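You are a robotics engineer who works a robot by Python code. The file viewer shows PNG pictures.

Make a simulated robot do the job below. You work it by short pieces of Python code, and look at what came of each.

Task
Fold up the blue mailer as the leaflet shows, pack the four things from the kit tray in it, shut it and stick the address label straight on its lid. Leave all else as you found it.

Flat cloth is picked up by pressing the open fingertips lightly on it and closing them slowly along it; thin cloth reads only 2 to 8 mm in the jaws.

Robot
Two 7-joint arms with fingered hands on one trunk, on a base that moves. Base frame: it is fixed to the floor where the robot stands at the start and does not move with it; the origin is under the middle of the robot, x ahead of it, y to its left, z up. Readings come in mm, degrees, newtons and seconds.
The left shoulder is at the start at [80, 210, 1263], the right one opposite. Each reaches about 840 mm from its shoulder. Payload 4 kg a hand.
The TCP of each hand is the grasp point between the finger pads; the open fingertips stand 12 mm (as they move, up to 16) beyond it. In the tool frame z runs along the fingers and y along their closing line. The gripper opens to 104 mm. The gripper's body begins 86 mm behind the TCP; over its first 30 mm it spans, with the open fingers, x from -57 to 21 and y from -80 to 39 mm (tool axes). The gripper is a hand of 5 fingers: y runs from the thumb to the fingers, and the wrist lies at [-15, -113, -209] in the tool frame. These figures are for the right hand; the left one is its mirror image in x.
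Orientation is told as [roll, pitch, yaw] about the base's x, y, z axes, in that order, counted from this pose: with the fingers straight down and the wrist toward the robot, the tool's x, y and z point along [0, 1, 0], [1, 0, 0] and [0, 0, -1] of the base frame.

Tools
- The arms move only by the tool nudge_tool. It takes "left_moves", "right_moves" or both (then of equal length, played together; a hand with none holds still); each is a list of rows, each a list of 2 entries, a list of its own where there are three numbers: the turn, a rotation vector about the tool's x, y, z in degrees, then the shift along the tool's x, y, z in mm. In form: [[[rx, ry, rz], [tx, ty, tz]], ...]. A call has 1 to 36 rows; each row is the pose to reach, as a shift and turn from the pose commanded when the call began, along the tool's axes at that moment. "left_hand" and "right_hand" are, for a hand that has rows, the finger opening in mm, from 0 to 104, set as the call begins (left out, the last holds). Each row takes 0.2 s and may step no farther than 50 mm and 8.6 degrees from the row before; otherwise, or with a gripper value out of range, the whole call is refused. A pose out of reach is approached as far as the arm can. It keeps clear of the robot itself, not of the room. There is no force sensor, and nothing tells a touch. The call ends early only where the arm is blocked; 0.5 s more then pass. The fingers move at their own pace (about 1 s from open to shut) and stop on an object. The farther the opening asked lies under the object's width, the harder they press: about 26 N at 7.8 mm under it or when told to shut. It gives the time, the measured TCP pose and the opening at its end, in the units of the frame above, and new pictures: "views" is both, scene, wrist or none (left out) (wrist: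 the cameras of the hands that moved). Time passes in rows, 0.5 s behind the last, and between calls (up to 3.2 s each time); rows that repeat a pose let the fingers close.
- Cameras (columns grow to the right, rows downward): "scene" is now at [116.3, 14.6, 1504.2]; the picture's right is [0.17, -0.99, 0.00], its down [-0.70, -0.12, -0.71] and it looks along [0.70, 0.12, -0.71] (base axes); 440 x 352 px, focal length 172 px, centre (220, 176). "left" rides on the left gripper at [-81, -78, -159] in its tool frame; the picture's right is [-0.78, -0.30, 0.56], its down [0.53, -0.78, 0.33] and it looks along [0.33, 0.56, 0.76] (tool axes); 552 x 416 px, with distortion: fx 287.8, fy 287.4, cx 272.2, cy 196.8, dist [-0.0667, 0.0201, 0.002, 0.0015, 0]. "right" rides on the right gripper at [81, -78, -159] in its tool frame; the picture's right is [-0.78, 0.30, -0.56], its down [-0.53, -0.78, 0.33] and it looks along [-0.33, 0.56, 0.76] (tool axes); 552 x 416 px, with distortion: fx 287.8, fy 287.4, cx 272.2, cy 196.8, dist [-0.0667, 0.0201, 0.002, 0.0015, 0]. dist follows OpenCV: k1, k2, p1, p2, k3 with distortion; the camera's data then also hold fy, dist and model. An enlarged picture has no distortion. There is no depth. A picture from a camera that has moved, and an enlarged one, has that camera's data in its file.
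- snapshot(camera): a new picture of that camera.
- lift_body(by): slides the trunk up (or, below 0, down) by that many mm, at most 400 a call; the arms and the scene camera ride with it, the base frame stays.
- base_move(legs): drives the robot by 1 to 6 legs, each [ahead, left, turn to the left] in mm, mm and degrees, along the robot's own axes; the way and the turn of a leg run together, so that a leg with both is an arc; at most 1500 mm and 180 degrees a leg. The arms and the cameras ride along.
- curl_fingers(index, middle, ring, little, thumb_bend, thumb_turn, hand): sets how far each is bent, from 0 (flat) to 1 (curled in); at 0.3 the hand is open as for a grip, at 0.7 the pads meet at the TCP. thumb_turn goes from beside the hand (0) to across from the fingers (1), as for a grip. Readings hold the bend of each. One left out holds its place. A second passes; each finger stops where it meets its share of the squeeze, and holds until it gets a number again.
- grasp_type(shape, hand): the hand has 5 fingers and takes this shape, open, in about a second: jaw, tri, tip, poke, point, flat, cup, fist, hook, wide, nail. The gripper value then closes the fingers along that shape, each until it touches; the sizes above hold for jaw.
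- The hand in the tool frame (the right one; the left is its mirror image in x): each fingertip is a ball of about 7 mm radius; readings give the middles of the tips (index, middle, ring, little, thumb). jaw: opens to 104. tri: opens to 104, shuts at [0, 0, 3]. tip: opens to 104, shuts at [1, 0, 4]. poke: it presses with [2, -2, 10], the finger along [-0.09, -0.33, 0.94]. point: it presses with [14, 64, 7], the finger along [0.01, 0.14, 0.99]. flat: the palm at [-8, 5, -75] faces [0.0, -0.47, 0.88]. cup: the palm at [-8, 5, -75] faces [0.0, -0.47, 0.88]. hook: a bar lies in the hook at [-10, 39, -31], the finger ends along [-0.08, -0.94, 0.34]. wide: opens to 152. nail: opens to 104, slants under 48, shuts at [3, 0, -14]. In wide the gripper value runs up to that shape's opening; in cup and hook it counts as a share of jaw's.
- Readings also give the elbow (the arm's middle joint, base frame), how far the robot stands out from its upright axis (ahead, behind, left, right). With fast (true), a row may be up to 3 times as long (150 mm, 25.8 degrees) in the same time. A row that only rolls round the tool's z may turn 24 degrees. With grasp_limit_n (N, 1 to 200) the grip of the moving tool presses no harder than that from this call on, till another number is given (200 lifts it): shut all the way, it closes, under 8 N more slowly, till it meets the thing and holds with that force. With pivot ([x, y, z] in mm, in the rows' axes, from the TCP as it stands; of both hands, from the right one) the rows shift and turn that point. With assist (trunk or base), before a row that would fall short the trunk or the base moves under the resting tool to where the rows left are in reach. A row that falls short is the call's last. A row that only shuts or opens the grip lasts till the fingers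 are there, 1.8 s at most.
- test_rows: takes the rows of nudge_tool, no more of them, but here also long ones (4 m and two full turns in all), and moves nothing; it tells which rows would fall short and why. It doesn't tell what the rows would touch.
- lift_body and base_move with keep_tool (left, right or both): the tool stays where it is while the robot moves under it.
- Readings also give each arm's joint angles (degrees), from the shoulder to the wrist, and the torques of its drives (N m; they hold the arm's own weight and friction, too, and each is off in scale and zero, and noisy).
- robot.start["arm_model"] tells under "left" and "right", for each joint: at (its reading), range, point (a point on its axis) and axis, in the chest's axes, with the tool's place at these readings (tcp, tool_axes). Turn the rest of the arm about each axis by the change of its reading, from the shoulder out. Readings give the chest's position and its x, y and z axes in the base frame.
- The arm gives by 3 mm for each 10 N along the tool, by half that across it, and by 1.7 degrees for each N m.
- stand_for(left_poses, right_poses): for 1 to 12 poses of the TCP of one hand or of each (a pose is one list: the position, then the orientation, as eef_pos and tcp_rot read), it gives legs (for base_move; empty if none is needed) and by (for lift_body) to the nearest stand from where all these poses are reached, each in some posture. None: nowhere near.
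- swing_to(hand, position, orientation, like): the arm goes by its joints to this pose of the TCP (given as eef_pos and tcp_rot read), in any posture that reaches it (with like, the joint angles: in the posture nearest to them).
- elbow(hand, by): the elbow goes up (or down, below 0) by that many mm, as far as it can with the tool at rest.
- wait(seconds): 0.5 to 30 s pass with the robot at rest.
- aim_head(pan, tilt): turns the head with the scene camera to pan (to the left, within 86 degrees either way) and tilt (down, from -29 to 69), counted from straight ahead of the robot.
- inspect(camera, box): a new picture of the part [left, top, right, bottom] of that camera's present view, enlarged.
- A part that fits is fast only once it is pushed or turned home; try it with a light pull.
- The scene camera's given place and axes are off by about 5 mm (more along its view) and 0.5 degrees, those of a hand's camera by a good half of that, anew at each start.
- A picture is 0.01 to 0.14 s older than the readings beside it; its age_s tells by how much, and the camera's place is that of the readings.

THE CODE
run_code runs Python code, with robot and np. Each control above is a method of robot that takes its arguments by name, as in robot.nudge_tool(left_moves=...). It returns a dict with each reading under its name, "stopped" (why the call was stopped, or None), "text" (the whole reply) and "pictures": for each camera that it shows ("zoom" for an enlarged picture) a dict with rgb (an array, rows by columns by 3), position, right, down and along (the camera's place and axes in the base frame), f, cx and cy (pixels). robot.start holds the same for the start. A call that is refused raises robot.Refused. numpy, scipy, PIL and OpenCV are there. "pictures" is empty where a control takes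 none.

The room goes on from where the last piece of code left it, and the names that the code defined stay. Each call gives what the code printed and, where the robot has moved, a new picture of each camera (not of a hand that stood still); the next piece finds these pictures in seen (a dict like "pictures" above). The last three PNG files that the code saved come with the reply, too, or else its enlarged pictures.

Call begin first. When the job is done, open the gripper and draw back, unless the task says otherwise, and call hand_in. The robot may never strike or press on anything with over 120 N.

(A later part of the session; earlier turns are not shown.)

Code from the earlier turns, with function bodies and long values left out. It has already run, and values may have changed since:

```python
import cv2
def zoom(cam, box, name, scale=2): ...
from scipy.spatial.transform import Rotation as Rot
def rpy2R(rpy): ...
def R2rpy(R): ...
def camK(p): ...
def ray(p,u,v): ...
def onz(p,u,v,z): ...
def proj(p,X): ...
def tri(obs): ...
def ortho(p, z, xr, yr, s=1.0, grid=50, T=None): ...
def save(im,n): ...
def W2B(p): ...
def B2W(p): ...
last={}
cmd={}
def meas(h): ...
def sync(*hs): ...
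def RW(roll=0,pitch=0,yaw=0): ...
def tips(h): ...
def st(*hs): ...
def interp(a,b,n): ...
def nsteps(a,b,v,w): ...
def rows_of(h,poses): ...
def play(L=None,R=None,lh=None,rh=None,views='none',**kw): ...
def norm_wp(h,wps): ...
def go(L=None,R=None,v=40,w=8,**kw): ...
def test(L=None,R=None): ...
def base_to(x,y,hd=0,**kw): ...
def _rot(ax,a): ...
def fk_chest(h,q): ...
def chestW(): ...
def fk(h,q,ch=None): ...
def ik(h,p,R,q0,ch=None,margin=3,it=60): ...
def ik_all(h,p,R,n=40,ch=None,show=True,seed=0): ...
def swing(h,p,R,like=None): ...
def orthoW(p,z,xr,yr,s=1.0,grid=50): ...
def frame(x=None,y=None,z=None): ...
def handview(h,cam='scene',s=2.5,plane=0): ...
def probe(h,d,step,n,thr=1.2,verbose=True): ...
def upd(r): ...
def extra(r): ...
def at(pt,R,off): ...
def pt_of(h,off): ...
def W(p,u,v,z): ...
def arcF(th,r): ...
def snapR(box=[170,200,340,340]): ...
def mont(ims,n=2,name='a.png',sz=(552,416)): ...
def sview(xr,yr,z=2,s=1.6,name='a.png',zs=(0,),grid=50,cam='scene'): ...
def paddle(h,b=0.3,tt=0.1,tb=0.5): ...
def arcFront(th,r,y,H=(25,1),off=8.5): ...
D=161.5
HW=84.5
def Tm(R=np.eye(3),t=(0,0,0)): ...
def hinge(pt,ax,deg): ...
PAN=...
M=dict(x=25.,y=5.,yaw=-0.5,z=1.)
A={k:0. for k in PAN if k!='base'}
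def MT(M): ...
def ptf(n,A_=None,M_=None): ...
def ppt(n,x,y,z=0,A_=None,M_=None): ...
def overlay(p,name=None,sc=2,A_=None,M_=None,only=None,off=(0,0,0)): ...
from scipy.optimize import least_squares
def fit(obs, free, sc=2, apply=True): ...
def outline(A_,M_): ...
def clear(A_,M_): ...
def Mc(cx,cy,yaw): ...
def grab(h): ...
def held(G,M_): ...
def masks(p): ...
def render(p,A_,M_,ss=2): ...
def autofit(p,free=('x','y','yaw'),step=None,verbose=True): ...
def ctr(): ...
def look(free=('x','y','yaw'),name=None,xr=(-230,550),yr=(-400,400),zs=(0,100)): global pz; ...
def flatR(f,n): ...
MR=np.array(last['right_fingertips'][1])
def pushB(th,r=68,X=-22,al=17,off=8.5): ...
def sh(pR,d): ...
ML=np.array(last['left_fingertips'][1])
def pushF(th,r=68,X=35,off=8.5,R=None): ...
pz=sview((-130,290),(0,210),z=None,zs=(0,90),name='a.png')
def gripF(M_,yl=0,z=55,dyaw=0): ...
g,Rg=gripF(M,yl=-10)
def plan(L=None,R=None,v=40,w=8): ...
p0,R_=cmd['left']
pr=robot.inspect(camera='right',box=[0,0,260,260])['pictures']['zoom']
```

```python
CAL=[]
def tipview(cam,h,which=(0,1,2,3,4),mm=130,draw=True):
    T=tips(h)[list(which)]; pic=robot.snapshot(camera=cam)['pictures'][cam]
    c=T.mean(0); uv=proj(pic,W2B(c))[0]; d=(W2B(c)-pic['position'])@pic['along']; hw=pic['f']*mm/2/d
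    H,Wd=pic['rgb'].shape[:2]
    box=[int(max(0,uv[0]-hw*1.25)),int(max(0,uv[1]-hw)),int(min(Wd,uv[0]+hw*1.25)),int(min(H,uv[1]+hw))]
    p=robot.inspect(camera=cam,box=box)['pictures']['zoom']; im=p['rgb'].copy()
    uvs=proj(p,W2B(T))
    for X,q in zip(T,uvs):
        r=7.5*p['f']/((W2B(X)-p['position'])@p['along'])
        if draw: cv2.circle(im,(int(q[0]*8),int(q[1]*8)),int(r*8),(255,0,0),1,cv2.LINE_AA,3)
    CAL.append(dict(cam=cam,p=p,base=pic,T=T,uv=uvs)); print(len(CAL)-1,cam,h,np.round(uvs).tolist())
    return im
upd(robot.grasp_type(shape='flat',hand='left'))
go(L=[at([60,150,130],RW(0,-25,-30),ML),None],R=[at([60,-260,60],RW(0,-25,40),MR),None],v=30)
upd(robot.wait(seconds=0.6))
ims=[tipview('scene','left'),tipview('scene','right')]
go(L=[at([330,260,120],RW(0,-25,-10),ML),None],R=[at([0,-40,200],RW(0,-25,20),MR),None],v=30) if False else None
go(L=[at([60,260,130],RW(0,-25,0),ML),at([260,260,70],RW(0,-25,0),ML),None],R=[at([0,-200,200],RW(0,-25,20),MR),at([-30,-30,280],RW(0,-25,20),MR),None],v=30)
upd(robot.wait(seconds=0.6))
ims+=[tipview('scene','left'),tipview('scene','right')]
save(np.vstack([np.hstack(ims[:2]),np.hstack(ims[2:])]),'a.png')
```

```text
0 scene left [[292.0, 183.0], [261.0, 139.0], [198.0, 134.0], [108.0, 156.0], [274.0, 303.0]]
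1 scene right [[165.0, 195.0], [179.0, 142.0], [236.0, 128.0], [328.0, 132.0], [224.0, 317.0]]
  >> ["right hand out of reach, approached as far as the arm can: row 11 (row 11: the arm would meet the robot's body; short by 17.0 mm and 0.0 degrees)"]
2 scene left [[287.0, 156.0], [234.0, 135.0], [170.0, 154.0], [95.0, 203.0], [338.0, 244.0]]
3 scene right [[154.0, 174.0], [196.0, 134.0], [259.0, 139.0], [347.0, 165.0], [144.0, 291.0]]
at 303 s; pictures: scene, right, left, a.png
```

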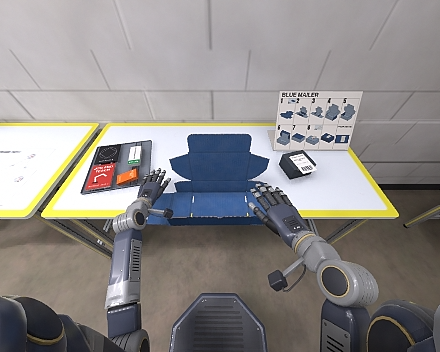

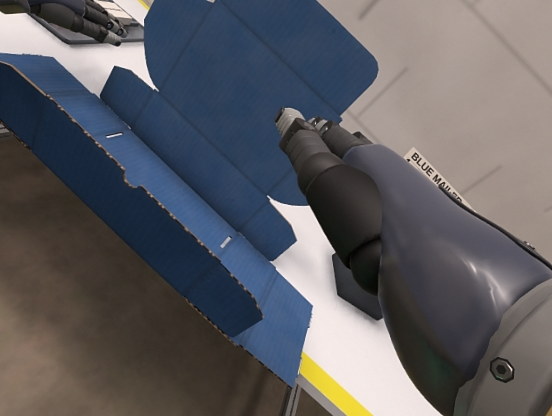

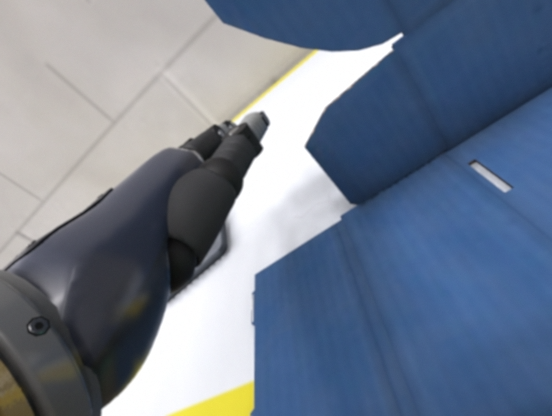

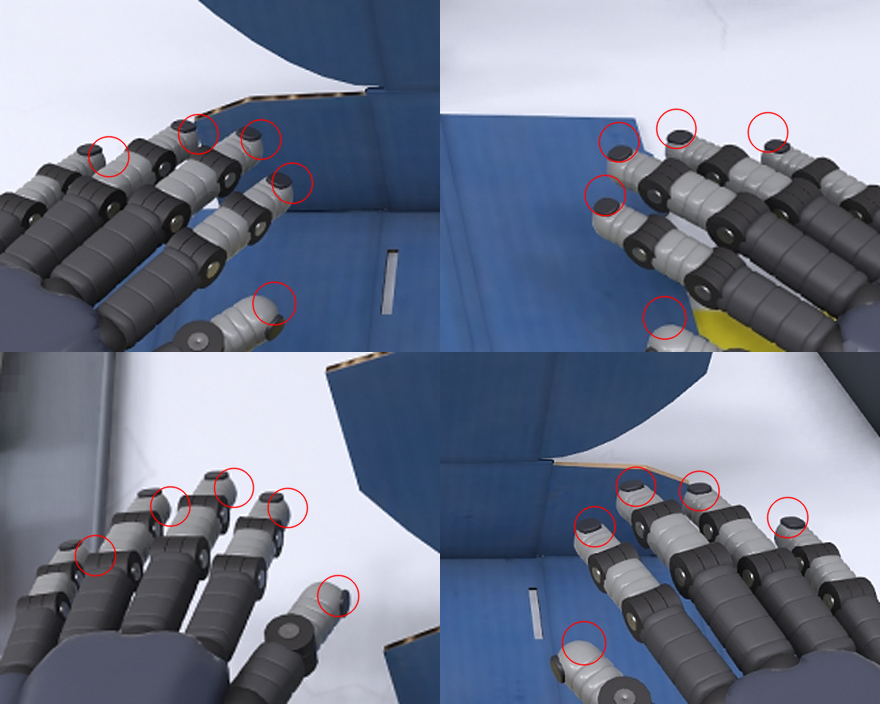

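```python
sync('right')
for k in ('position','right','down','along','f','cx','cy'): print(k,np.round(CAL[0]['p'][k],3).tolist(),np.round(CAL[0]['base'][k],3).tolist())
CAL[0]['obs']=[(273,190),(243,146),(180,139),(89,163),(257,316)]
CAL[1]['obs']=[(171,218),(186,165),(244,150),(337,157),(231,342)]
CAL[2]['obs']=[(269,162),(216,141),(150,158),(73,207),(324,249)]
CAL[3]['obs']=[(154,187),(196,148),(262,151),(352,180),(139,308)]
def corr(p,base,v):
    Rb=np.array([base['right'],base['down'],base['along']]); Q=Rot.from_rotvec(Rb.T@np.radians(v[3:])).as_matrix()
    q=dict(p); q['position']=np.array(p['position'])+Rb.T@np.array(v[:3])
    for k in ('right','down','along'): q[k]=Q@np.array(p[k])
    return q
def calfit(cam,sp,sr):
    def res(v):
        o=[]
        for c in CAL:
            if c['cam']!=cam or 'obs' not in c: continue
            q=corr(c['p'],c['base'],v)
            for X,ob in zip(c['T'],c['obs']):
                if ob is None: continue
                d=(W2B(X)-q['position'])@q['along']; o+=list((proj(q,W2B(X))[0]-ob)*d/q['f']/1.5)
        return np.r_[o,v[:2]/sp,v[2]/sp/2,v[3:]/sr]
    s=least_squares(res,np.zeros(6)); print(cam,np.round(s.x,2).tolist(),'rms',np.sqrt(np.mean((s.fun[:-6]*1.5)**2))); return s.x
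CV={'scene':calfit('scene',5,0.5),'left':np.zeros(6),'right':np.zeros(6)}
ims=[tipview('right','right',(0,4),mm=90),tipview('left','left',(0,4),mm=90),tipview('right','left',mm=130)]
mont(ims,2,'a.png')
```

```text
position [272.9, 43.7, 1463.4] [272.9, 43.7, 1463.4]
right [0.359, -0.933, -0.0] [0.359, -0.933, -0.0]
down [-0.715, -0.275, -0.642] [-0.715, -0.275, -0.642]
along [0.599, 0.231, -0.766] [0.599, 0.231, -0.766]
f 1763.6 172.4
cx 665.1 220.0
cy 43.0 176.0
scene [3.42, 0.17, 13.95, 0.34, -0.09, -0.52] rms 0.5110527862376154
4 right right [[307.0, 220.0], [234.0, 205.0]]
5 left left [[248.0, 223.0], [322.0, 205.0]]
6 right left [[356.0, 223.0], [330.0, 180.0], [259.0, 125.0], [143.0, 53.0], [312.0, 251.0]]
at 303 s; pictures: a.png
```

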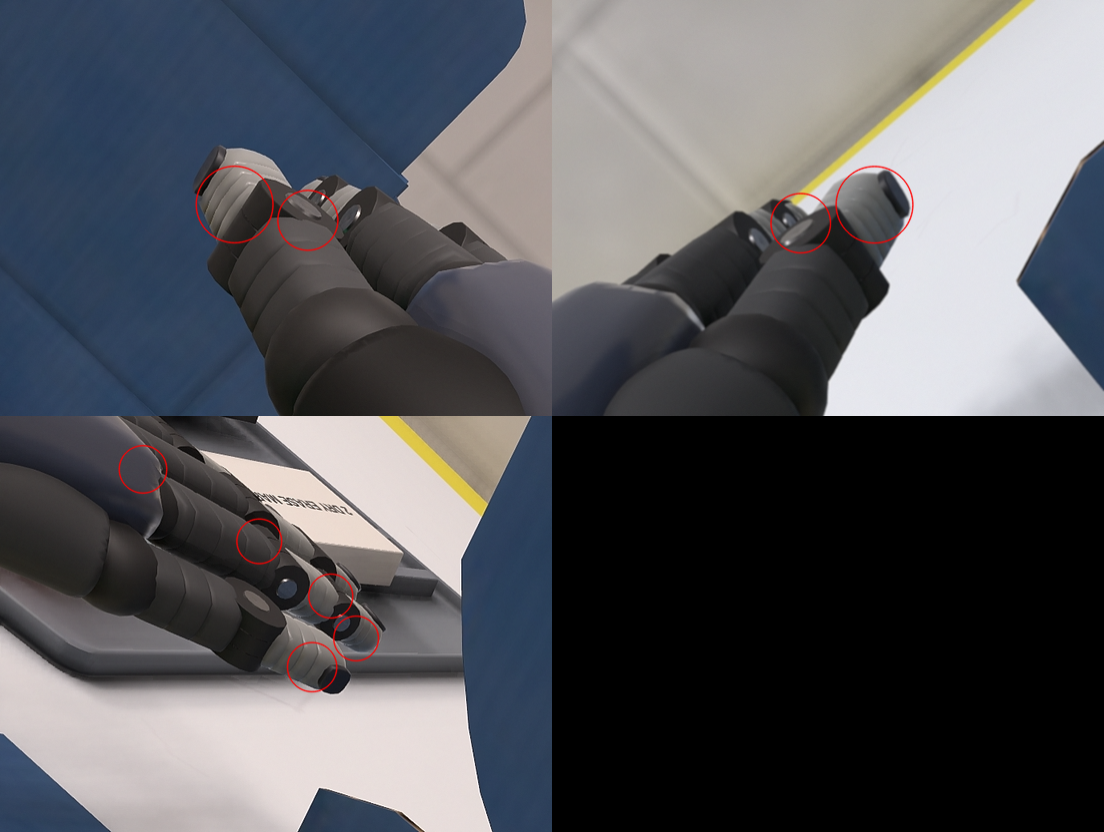

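```python
_play0=play
def play(L=None,R=None,lh=None,rh=None,views='none',**kw):
    n=len(L or R); i=0; r=None
    while i<n:
        j=min(n,i+36); a={}
        if L: a['left_moves']=rows_of('left',L[i:j])
        if R: a['right_moves']=rows_of('right',R[i:j])
        if i==0:
            if lh is not None: a['left_hand']=lh
            if rh is not None: a['right_hand']=rh
        r=upd(robot.nudge_tool(views=views if j==n else 'none',**a,**kw))
        bad=r['stopped'] or any(('short' in l or 'reach' in l or 'blocked' in l) for l in extra(r))
        if bad:
            print('STOPPED:',r['stopped']); sync(*([ 'left'] if L else [])+(['right'] if R else [])); st(); raise RuntimeError('move cut short')
        if L: cmd['left']=L[j-1]
        if R: cmd['right']=R[j-1]
        i=j
    return r
CAL[4]['obs']=[None,(231,183)]; CAL[5]['obs']=[None,(319,206)]; CAL[6]['obs']=[(364,220),None,None,None,(331,256)]
go(L=[([20,260,170],RW(0,-5,-30))],R=[([10,-260,170],RW(0,-5,30))],v=30)
for h in ('left','right'): upd(robot.grasp_type(shape='jaw',hand=h))
upd(robot.wait(seconds=1))
ims=[tipview('right','right',(0,2),mm=90),tipview('right','right',(4,),mm=60),tipview('left','left',(0,2),mm=90),tipview('left','left',(4,),mm=60)]
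mont(ims,2,'a.png')
SR=robot.inspect(camera='right',box=[0,60,300,400])['pictures']['zoom']; SL=robot.inspect(camera='left',box=[250,60,552,400])['pictures']['zoom']
SS=sview((-100,250),(-330,330),z=None,zs=(0,330),name=None)
save(cv2.resize(SR['rgb'],None,fx=2,fy=2,interpolation=cv2.INTER_CUBIC),'b.png');save(cv2.resize(SL['rgb'],None,fx=2,fy=2,interpolation=cv2.INTER_CUBIC),'c.png')
```

```text
7 right right [[210.0, 173.0], [339.0, 249.0]]
8 right right [[282.0, 207.0]]
9 left left [[345.0, 174.0], [220.0, 245.0]]
10 left left [[274.0, 206.0]]
at 316 s; pictures: scene, right, left, a.png, b.png, c.png
```

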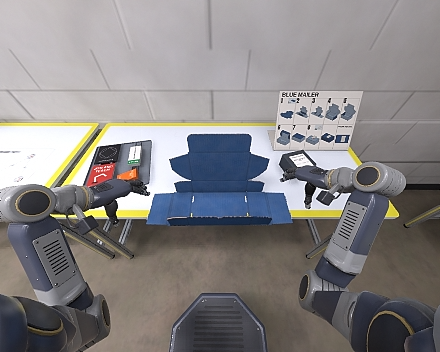

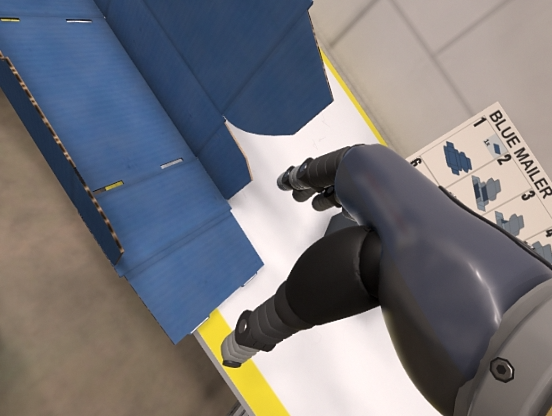

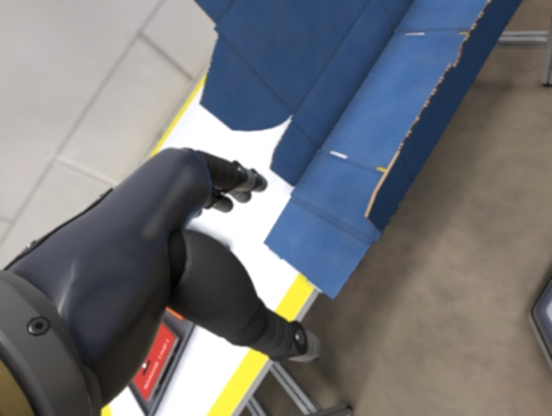

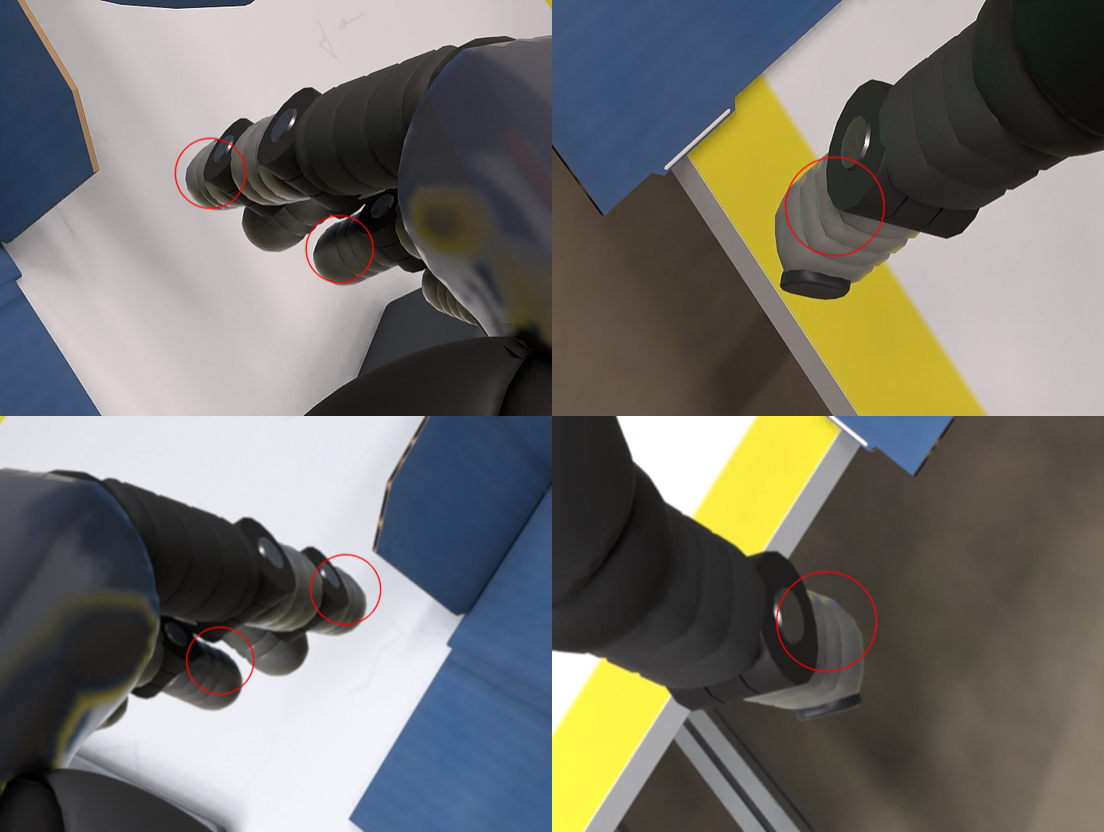

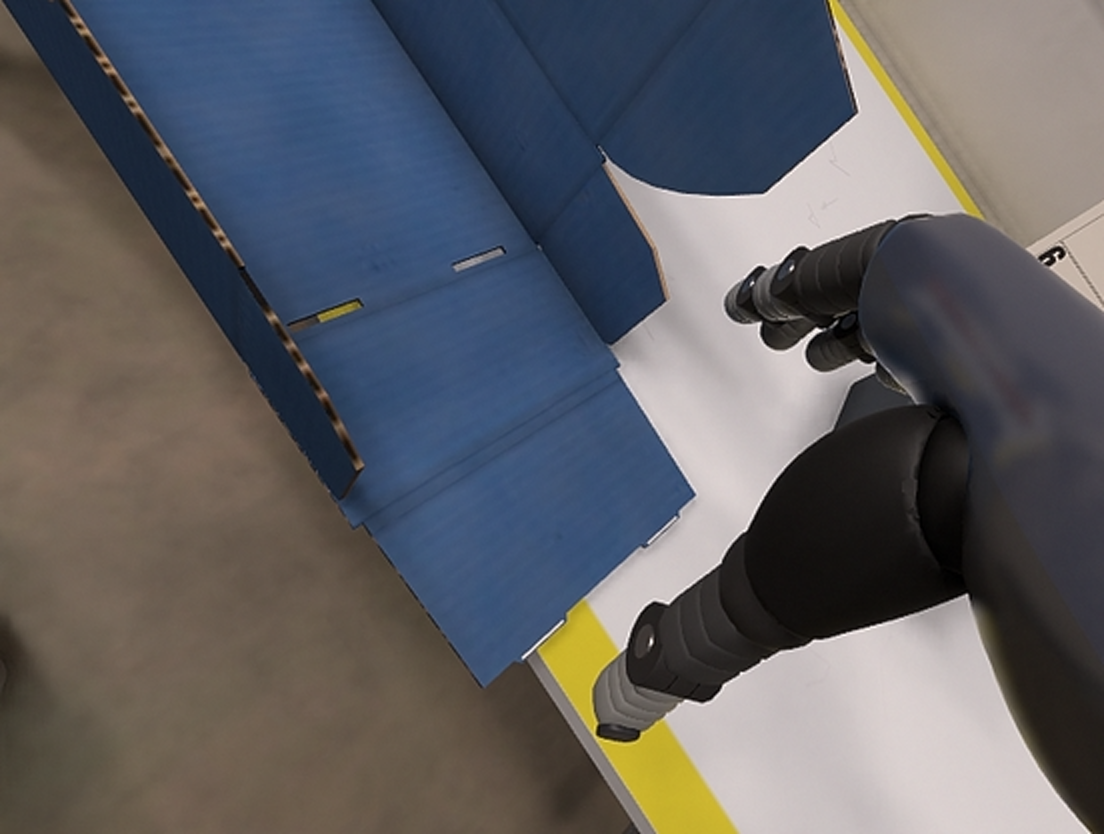

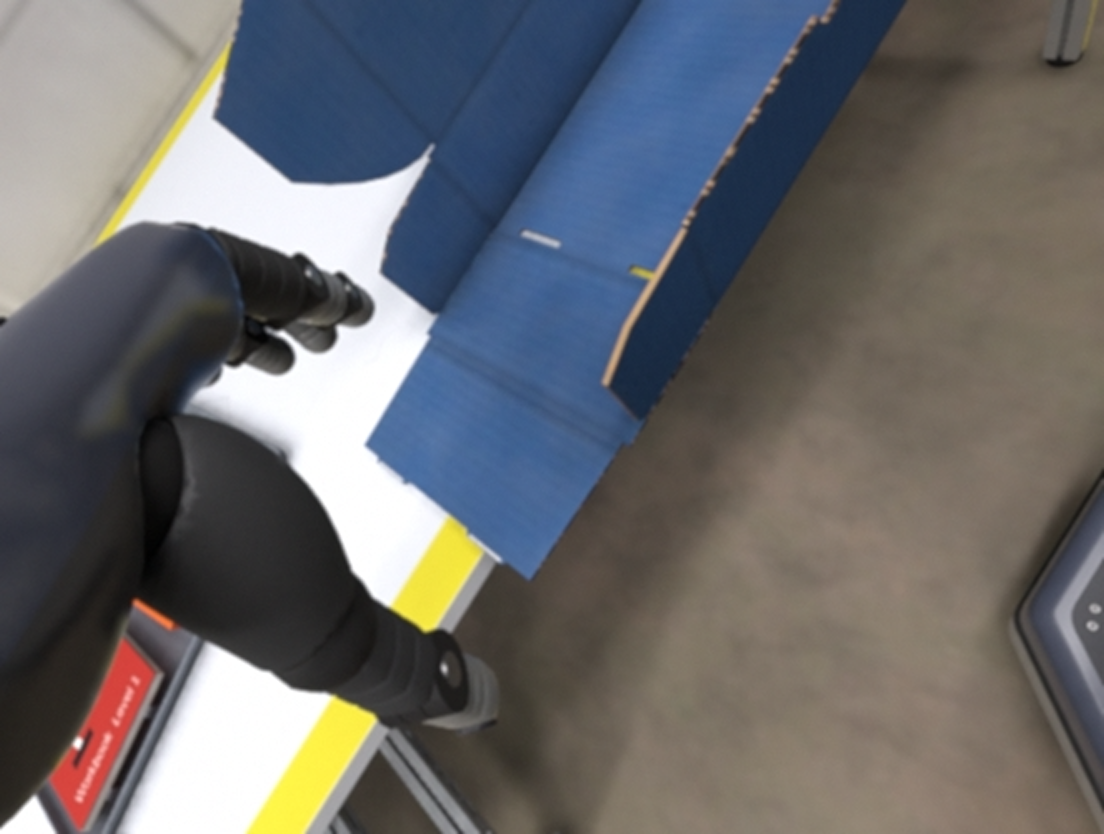

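```python
CAL[4].pop('obs');CAL[5].pop('obs');CAL[6]['obs'][4]=None
CAL[7]['obs']=[(216,177),(343,254)]; CAL[9]['obs']=[(335,187),(212,263)]
CV['right']=calfit('right',2.5,0.28); CV['left']=calfit('left',2.5,0.28)
def fix(p,cam): return corr(p,p,CV[cam])
def pic(cam,box=None):
    if box is None: return fix(robot.snapshot(camera=cam)['pictures'][cam],cam)
    return fix(robot.inspect(camera=cam,box=[int(b) for b in box])['pictures']['zoom'],cam)
def show(p,name,sc=2): save(cv2.resize(p['rgb'],None,fx=sc,fy=sc,interpolation=cv2.INTER_CUBIC),name)
def zoom(cam,box,name,scale=2):
    p=pic(cam,box); show(p,name,scale); return p
def sview(xr,yr,z=2,s=1.6,name='a.png',zs=(0,),grid=50,cam='scene'):
    p=pic(cam); cs=np.array([[a,b,c] for a in xr for b in yr for c in zs]); uv=proj(p,W2B(cs)); uv=uv[uv[:,0]>-9000]; H,Wd=p['rgb'].shape[:2]
    pz=pic(cam,[max(0,uv[:,0].min()),max(0,uv[:,1].min()),min(Wd,uv[:,0].max()+1),min(H,uv[:,1].max()+1)])
    if name:
        if z is None: show(pz,name)
        else: save(orthoW(pz,z,xr,yr,s,grid),name)
    return pz
SR2,SL2,SS2=fix(SR,'right'),fix(SL,'left'),fix(SS,'scene')
M['z']=2.
oR=[(SR2,'IR',6,-298,484,686),(SR2,'IR',D-6,-298,695,494),(SR2,'SR',D,-209,620,364),(SR2,'SR',0,-209,356,527),(SR2,'tFR',-66,-197.5,360,466),(SR2,'F',-HW,-122,241,266),(SR2,'tBR',D+66,-197.5,666,299),(SR2,'dR',D+HW+124,-189,856,112),(SR2,'dR',D+HW+69,-189,766,193),(SR2,'B',D+HW,-122,605,157)]
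oL=[(SL2,'IL',6,298,530,578),(SL2,'IL',D-6,298,366,444),(SL2,'SL',D,209,429,332),(SL2,'SL',0,209,633,442),(SL2,'tFL',-66,197.5,606,384),(SL2,'F',-HW,122,686,225),(SL2,'tBL',D+66,197.5,382,271),(SL2,'dL',D+HW+124,189,214,117),(SL2,'dL',D+HW+69,189,292,181)]
fit(oR,['x','y','yaw','F','B','lid']); fit(oL,['x','y','yaw','F','B','lid']); fit(oR+oL,['x','y','yaw','z','F','B','lid'])
overlay(SS2,'a.png'); overlay(SR2,'b.png');
```

```text
right [-0.77, -0.65, 0.05, -0.05, -0.09, -0.17] rms 0.3842267433398534
left [1.38, -2.5, 0.56, 0.13, 0.07, 0.03] rms 0.5657771216330855
{'x': -35.4, 'y': -0.2, 'yaw': 0.9, 'F': 86.0, 'B': 89.0, 'lid': 1.2} res [0.9 0.9 0.7 1.1 0.6 0.5 1.1 0.5 0.8 0.9]
{'x': -35.6, 'y': -5.7, 'yaw': 0.6, 'F': 86.7, 'B': 90.0, 'lid': 0.7} res [2.4 2.2 1.  1.  0.3 2.1 0.7 1.6 0.9]
{'x': -36.3, 'y': -3.0, 'yaw': 0.8, 'z': 4.9, 'F': 86.3, 'B': 91.0, 'lid': 1.3} res [4.2 4.2 2.4 1.6 3.  1.  2.9 1.7 2.4 2.3 5.4 5.6 3.3 3.4 1.9 0.9 3.7 1.3 1.8]
at 316 s; pictures: a.png, b.png
```

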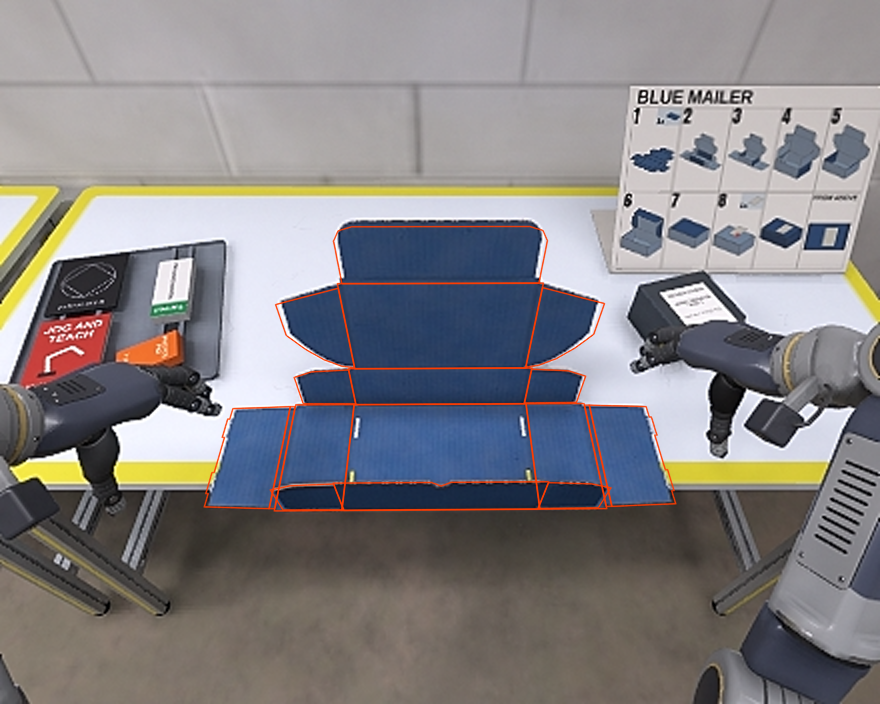

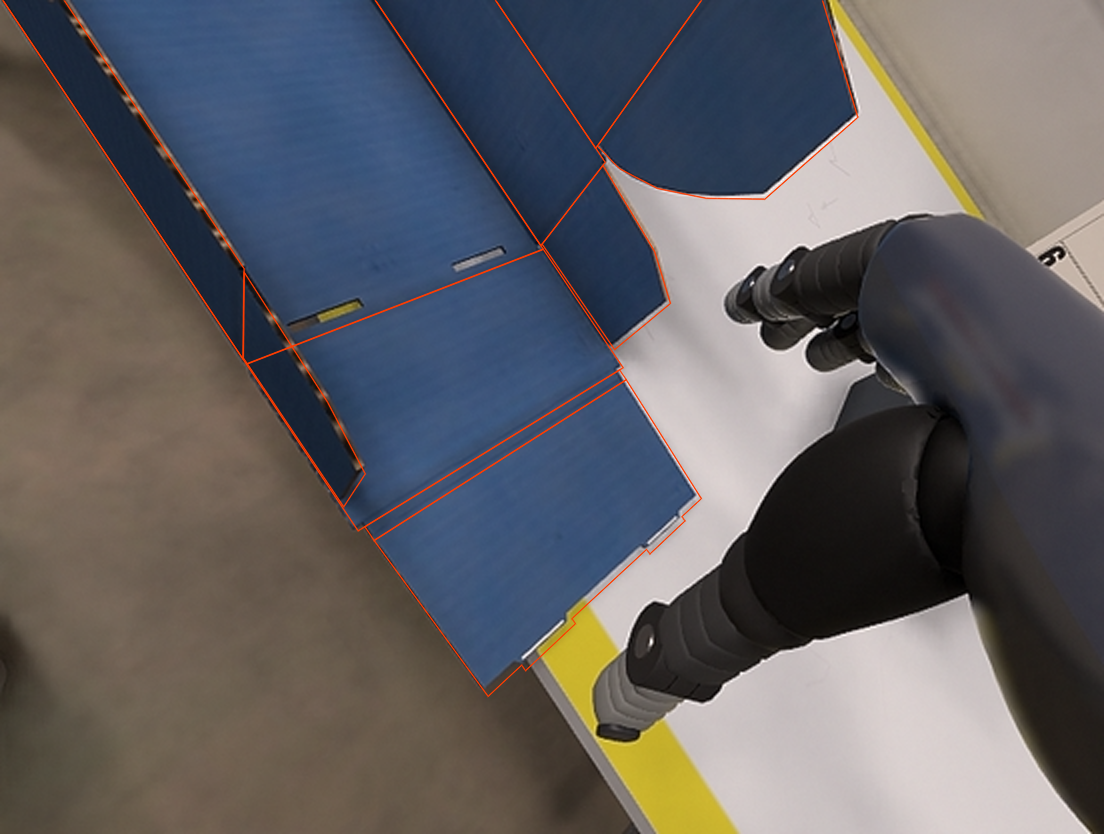

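```python
SCL=0.988
def ptf(n,A_=None,M_=None):
    A_=A_ or A; par,hp,ax,_=PAN[n]
    return MT(M_ or M)@np.diag([SCL,SCL,SCL,1]) if par is None else ptf(par,A_,M_)@hinge(hp,ax,A_[n])
M['z']=2.
fit(oR+oL,['x','y','yaw','F','B','lid'])
autofit(SS2,('x','y','yaw','B'))
base_to(-385,-40)
upd(robot.grasp_type(shape='point',hand='right')); upd(robot.curl_fingers(index=0,hand='right')); upd(robot.wait(seconds=0.5))
print(last['right_fingertips'])
IR_=np.array(last['right_fingertips'][0])
go(L=[([20,100,170],RW(0,0,-70)),([35,0,150],RW(0,0,-85)),([35,0,24],None),None],lh=90,v=30); st('left'); print(tips('left'),last['left_joint torques'])
go(L=[([35,0,6],None),None],v=3); st('left'); print(tips('left'),last['left_joint torques'])
def tabpose(side,which,phi,R,I,r=58,z=40,off=9):
    s=1 if side=='L' else -1; T=MT(M); ex,ey=T[:3,0],T[:3,1]; t=np.radians(phi)
    h=ppt('F',-z,122*s) if which=='F' else ppt('B',D+z,122*s); d=1 if which=='F' else -1
    u=d*np.sin(t)*ex+s*np.cos(t)*ey; o=-d*np.cos(t)*ex+s*np.sin(t)*ey
    return at(h+r*u+off*o,R,I)
RtF=RW(0,-5,75); RtB=RW(0,-2,95)
test(R=[sh(tabpose('R','F',-20,RtF,IR_),[-20,-30,100])]+[tabpose('R','F',p,RtF,IR_) for p in (-15,45,90,135)]+[sh(tabpose('R','F',80,RtF,IR_),[0,-120,0]),sh(tabpose('R','B',-15,RtB,IR_),[0,-60,0])]+[tabpose('R','B',p,RtB,IR_) for p in (-15,45,90,135)])
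look(name='a.png',zs=(0,330),xr=(-100,250),yr=(-330,330))
```

```text
{'x': -34.0, 'y': -2.9, 'yaw': 0.8, 'F': 85.7, 'B': 88.2, 'lid': 0.9} res [0.2 0.2 1.4 1.4 1.1 1.3 1.1 1.6 1.4 2.7 1.5 1.5 0.4 1.4 0.6 0.7 1.8 0.9 0.9]
{'x': -35.0, 'y': -2.5, 'yaw': 0.9, 'B': 87.9}
base [-390.3  -42.5] -0.40000000000000213 None
[[10.8, 90.1, -18.3], [-9.7, -6.9, -56.0], [-25.3, -8.9, -62.9], [-37.7, -10.3, -66.9], [17.8, 31.1, -27.2]]
left pos [36.3 -0.6 23. ] rpy [  0.2  -0.3 -85.1] err [ 1.3 -0.6 -1. ] w 87.4 q [ 32.  23. -54.  89.  51. -84. -60.] elb [-225.6  238.4  150. ]
[[ 34.3 -53.4  19.9]
 [ 51.9 -51.7  20. ]
 [ 69.3 -49.7  22.5]
 [ 83.7 -49.9  39.6]
 [ 32.5  51.9  19.7]] [0.21, 4.79, 3.16, 8.5, 0.75, 0.42, 0.28]
left pos [34.6 -1.4 13.9] rpy [  0.5  -1.  -85.3] err [-0.4 -1.4  7.9] w 90.5 q [ 34.  22. -56.  88.  52. -81. -62.] elb [-229.2  237.6  147.6]
[[ 32.4 -54.2  11.4]
 [ 50.  -52.6  11.6]
 [ 67.4 -50.6  14.2]
 [ 81.7 -50.7  31.4]
 [ 30.9  51.   10. ]] [0.7, 2.09, 0.93, 0.33, -0.85, -0.02, 0.0]
every row is in reach
right fingertips at the last pose, as now bent (base frame): [[690.0, 119.0, 849.0], [755.0, 35.0, 877.0], [770.0, 40.0, 883.0], [781.0, 44.0, 887.0], [713.0, 58.0, 848.0]]
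{'x': -35.1, 'y': -1.6, 'yaw': 0.6}
at 331 s; pictures: scene, right, left, a.png
```

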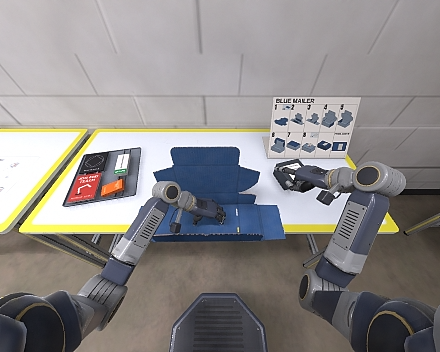

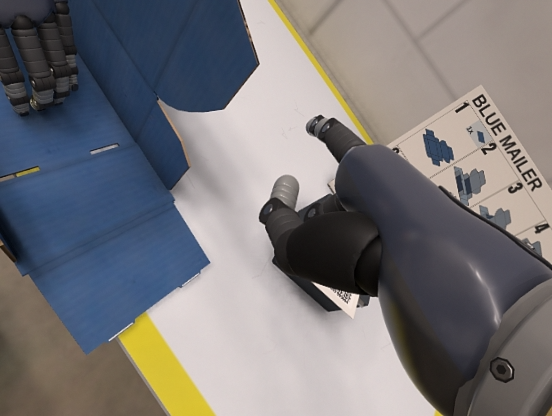

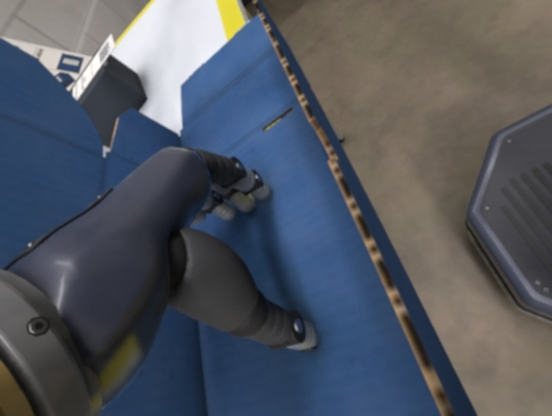

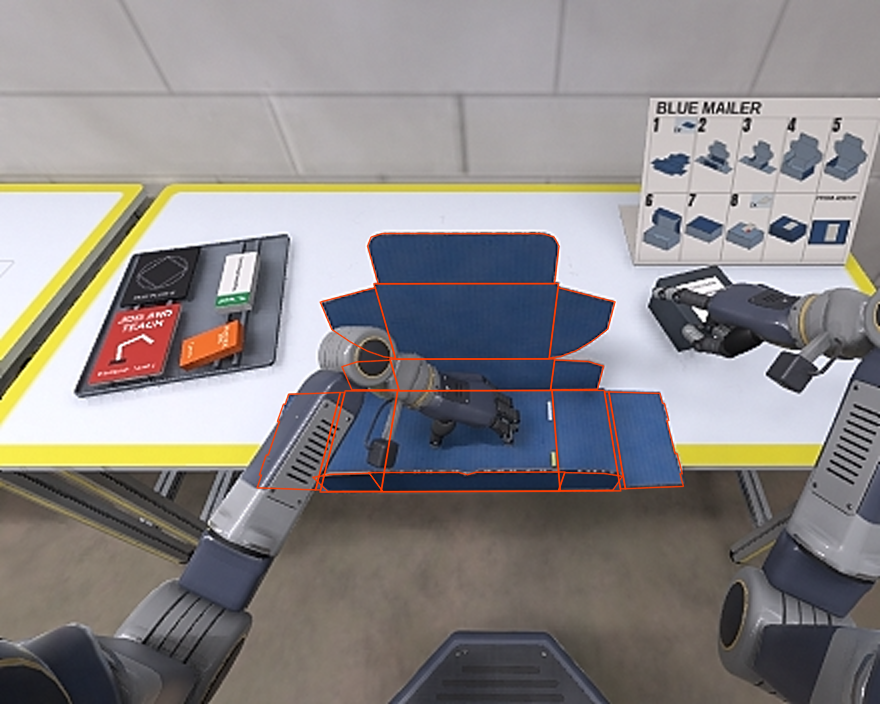

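```python
IR_=np.array(last['right_fingertips'][0]); print(IR_)
go(R=[sh(tabpose('R','F',-20,RtF,IR_),[-10,-50,110]),sh(tabpose('R','F',-15,RtF,IR_),[-5,-10,0]),tabpose('R','F',-5,RtF,IR_),None],v=30); st('right')
pa=pic('right')
go(R=[tabpose('R','F',p,RtF,IR_) for p in range(5,136,10)]+[None],v=20); print(last['right_fingertips'][0],last['right_joint torques'])
A['tFR']=130
pz1=sview((-60,140),(-220,0),z=None,zs=(0,90),name=None); overlay(pz1,'a.png')
go(R=[tabpose('R','F',p,RtF,IR_) for p in range(125,64,-15)]+[sh(tabpose('R','F',65,RtF,IR_),[0,-80,20]),None],v=20)
A['tFR']=85
pz=sview((-60,140),(-220,0),z=None,zs=(0,90),name=None); overlay(pz,'b.png');
```

```text
[ 11.7  96.5 -25.4]
right pos [ -63.6 -275.2    7.4] rpy [ 0.2 -5.  74.8] err [-0.5 -2.1 -0.3] w 50.8 q [  96.   61. -119.  102.   97.  -53.  -76.] elb [-348.2 -520.   290.7]
[17.3, 94.0, -22.3] [1.21, 8.37, 3.26, 5.75, 0.61, 0.6, 0.11]
at 343 s; pictures: scene, right, left, a.png, b.png
```

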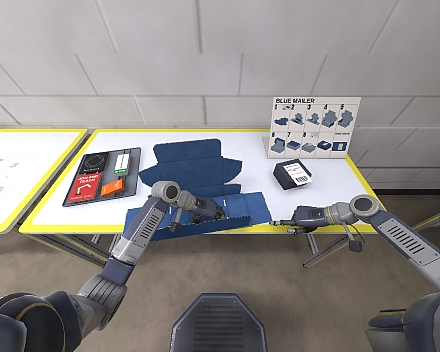

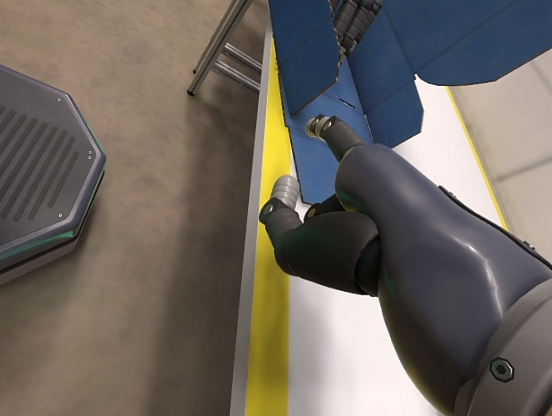

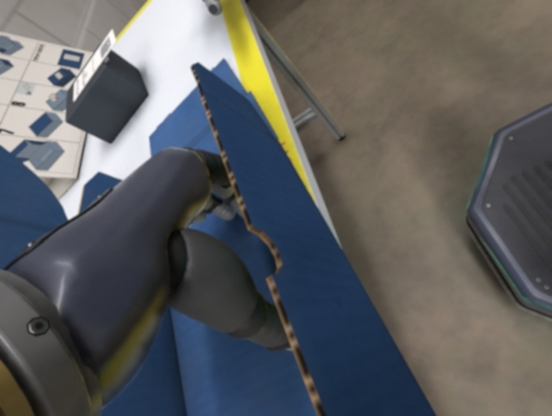

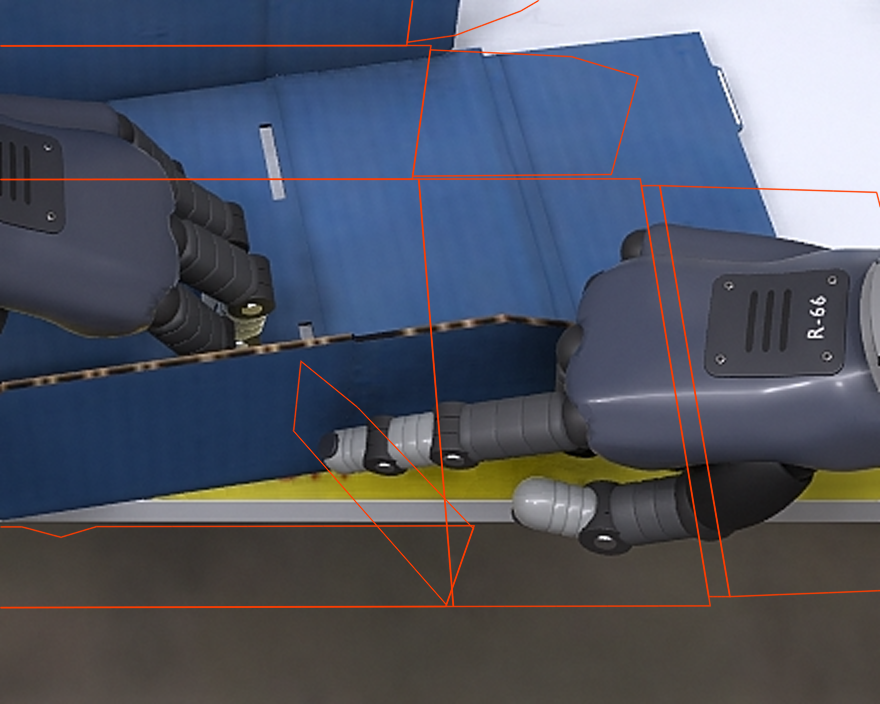

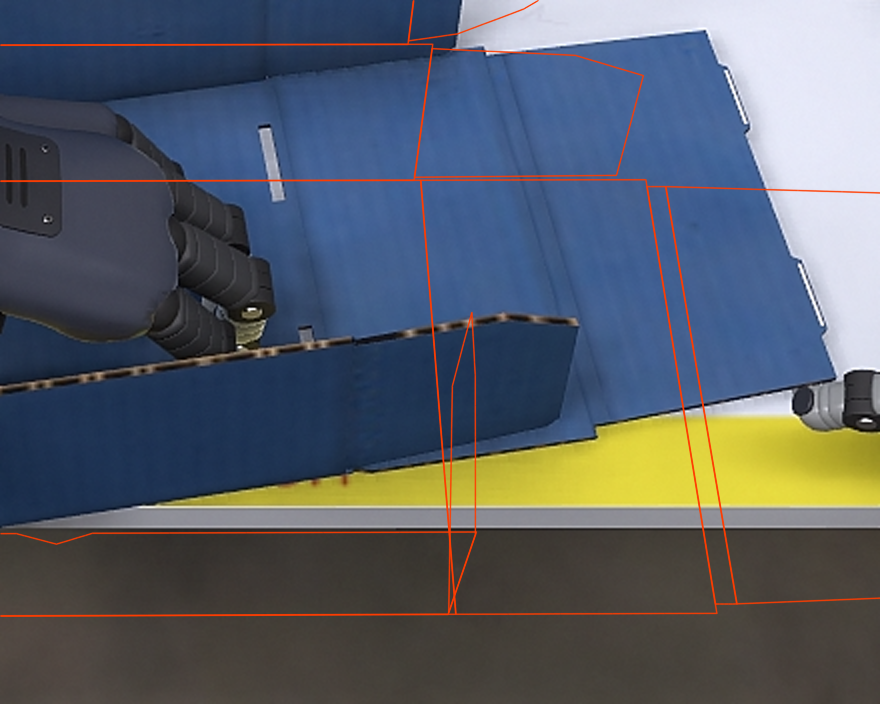

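```python
A['tFR']=0;A['F']=110
fit([(pz,'base',D,-124.5,271,78),(pz,'SR',D,-209,484,48),(pz,'SR',0,-209,597,437),(pz,'IR',6,-298,836,378),(pz,'IR',D-6,-298,707,31),(pz,'F',-HW,-122,354,339),(pz,'tFR',-66,-197.5,577,322),(pz,'tFR',-78,-172,504,316)],['x','y','yaw','F','tFR'])
pz2=sview((-100,250),(-330,380),z=None,zs=(0,330),name=None); overlay(pz2,'a.png')
pr=pic('right',[230,0,460,210]); overlay(pr,'b.png'); show(pa,'c.png')
st(); print(tips('left'),last['left_joint torques'],clear(A,M))
```

```text
{'x': -5.8, 'y': 27.9, 'yaw': 9.1, 'F': 94.4, 'tFR': 4.6} res [0.8 0.7 1.3 1.1 1.3 0.4 0.9 1. ]
left pos [37.7  0.3 13.8] rpy [  0.7  -0.7 -84.7] err [2.7 0.3 7.8] w 86.3 q [ 34.  23. -56.  88.  52. -81. -61.] elb [-231.5  237.5  146.8]
right pos [  -1.3 -328.7   28.6] rpy [ 0.1 -5.  75.3] err [-0.7 -0.6  0.9] w 50.2 q [  86.   64. -107.   88.  107.  -62.  -83.] elb [-304.  -529.   302.7]
[[ 36.3 -51.   10.3]
 [ 53.5 -43.7  11.4]
 [ 70.9 -48.5  13.9]
 [ 85.2 -48.6  31.2]
 [ 33.9  54.2  10.3]] [-1.13, 1.17, -1.45, 1.48, 0.14, -0.54, 0.19] [64, 103, 223]
at 343 s; pictures: a.png, b.png, c.png
```

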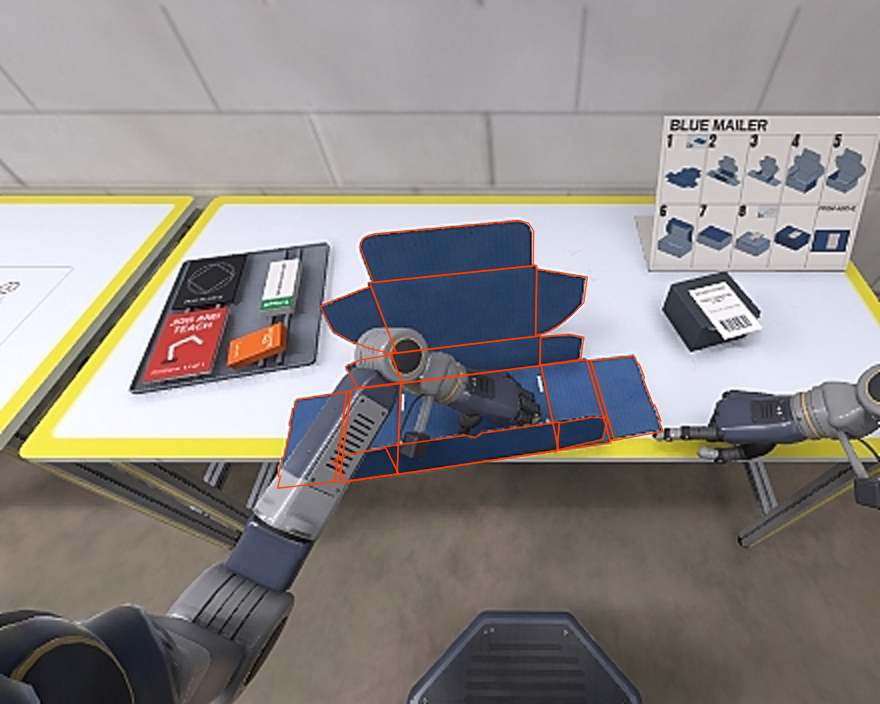

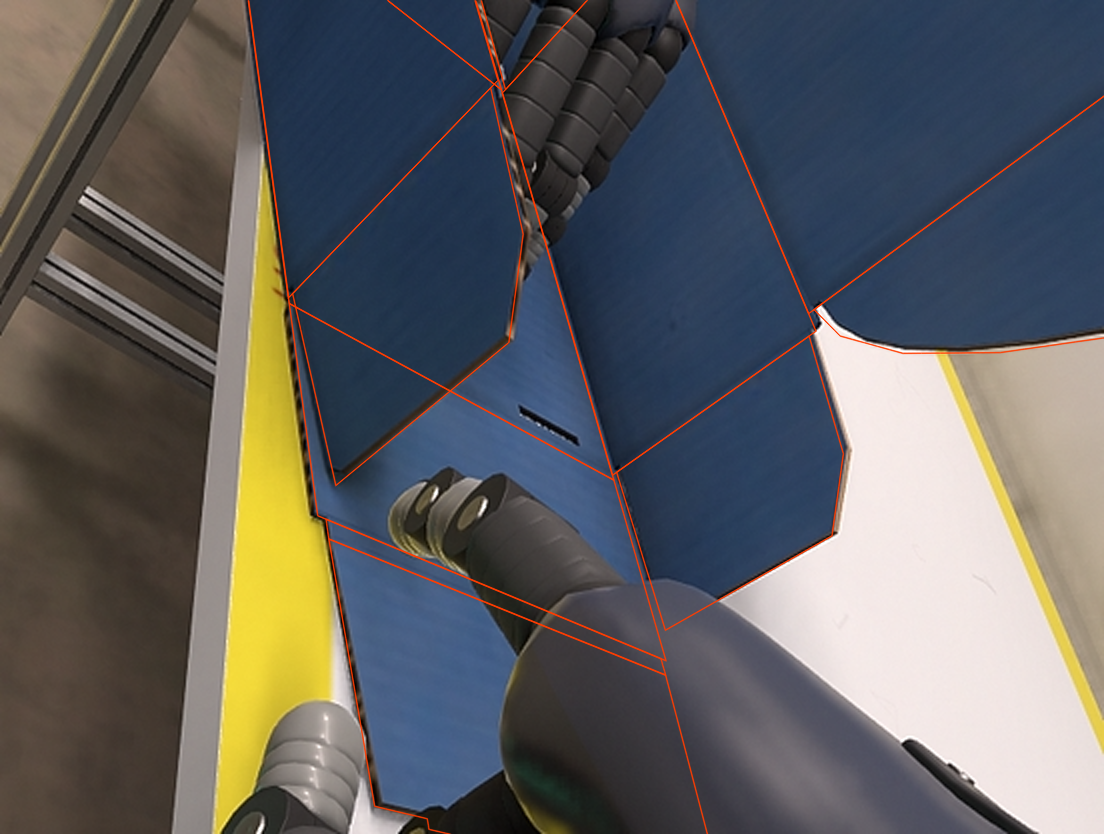

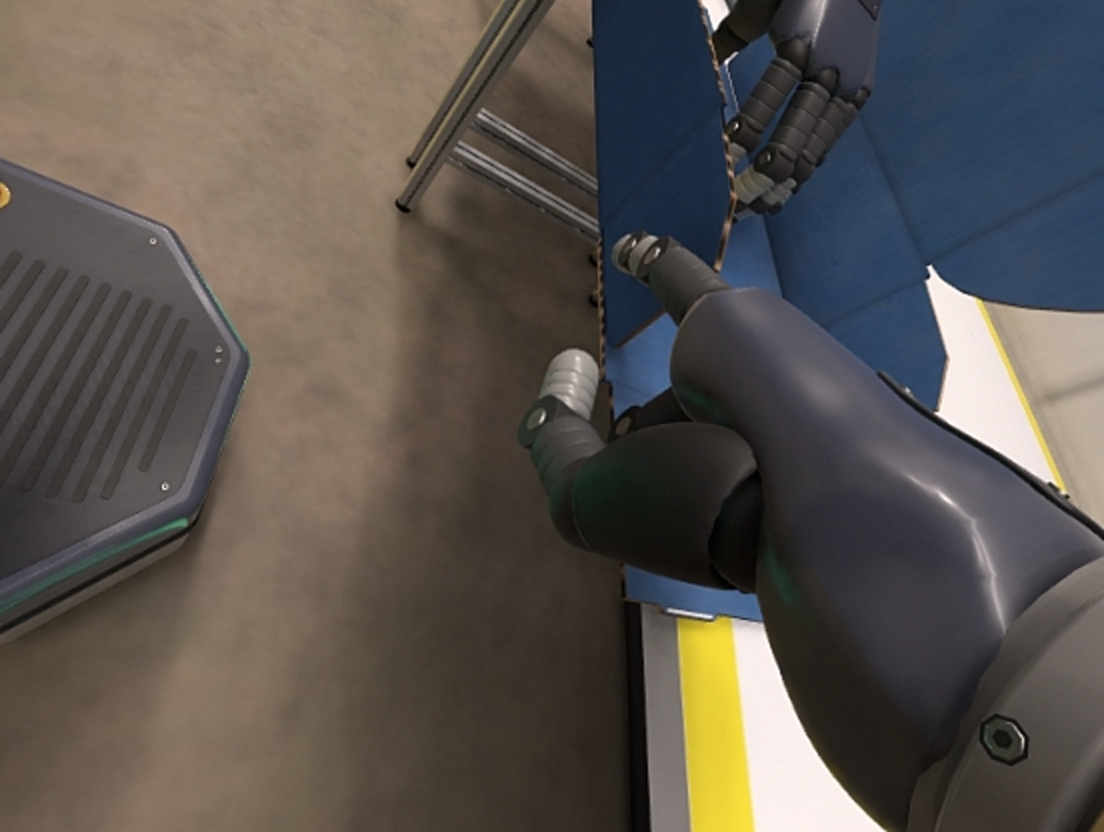

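```python
def MW(x,y,z): return (MT(dict(M,z=0))@np.array([x,y,z,1.]))[:3]
def RM(roll=0,pitch=0,yaw=0): return RW(roll,pitch,yaw+M['yaw'])
p0,R_=cmd['left']
go(L=[(p0+[0,0,20],R_),(MW(32,-12,26),RM(0,0,-90)),(MW(29,-12,22),RM(0,0,-90)),None],v=8,w=3)
look(zs=(0,330),xr=(-100,250),yr=(-330,380))
go(L=[(MW(29,-12,7),RM(0,0,-90)),None],v=3)
Rl=RM(8,0,-90); print(Rl[:,2])
if Rl[0,2]<0: Rl=RM(-8,0,-90)
piv=np.array([-3,0,10.]); q=pt_of('left',piv)
go(L=[at(q,Rl,piv),None],w=2); st('left'); print(tips('left'),last['left_joint torques'])
look(zs=(0,330),xr=(-100,250),yr=(-330,380))
A['F']=86
pr=pic('right',[230,0,460,210]); overlay(pr,'b.png');
```

```text
{'x': -6.3, 'y': 28.1, 'yaw': 9.6}
[ 0.1  0.  -1. ]
left pos [22.8 20.1 13.8] rpy [  8.2  -0.7 -80.3] err [-0.1 -0.7  6.5] w 90.4 q [ 44.  10. -56.  98.  40. -81. -68.] elb [-289.5  207.3  130.2]
[[ 25.4 -32.5   9.5]
 [ 43.7 -29.4  10.6]
 [ 59.5 -26.   17.6]
 [ 71.4 -25.4  36.6]
 [ 15.2  71.4  10.6]] [0.23, 1.26, 0.87, 2.18, -0.53, 0.27, 0.15]
{'x': -6.4, 'y': 28.0, 'yaw': 9.7}
at 347 s; pictures: scene, left, b.png
```

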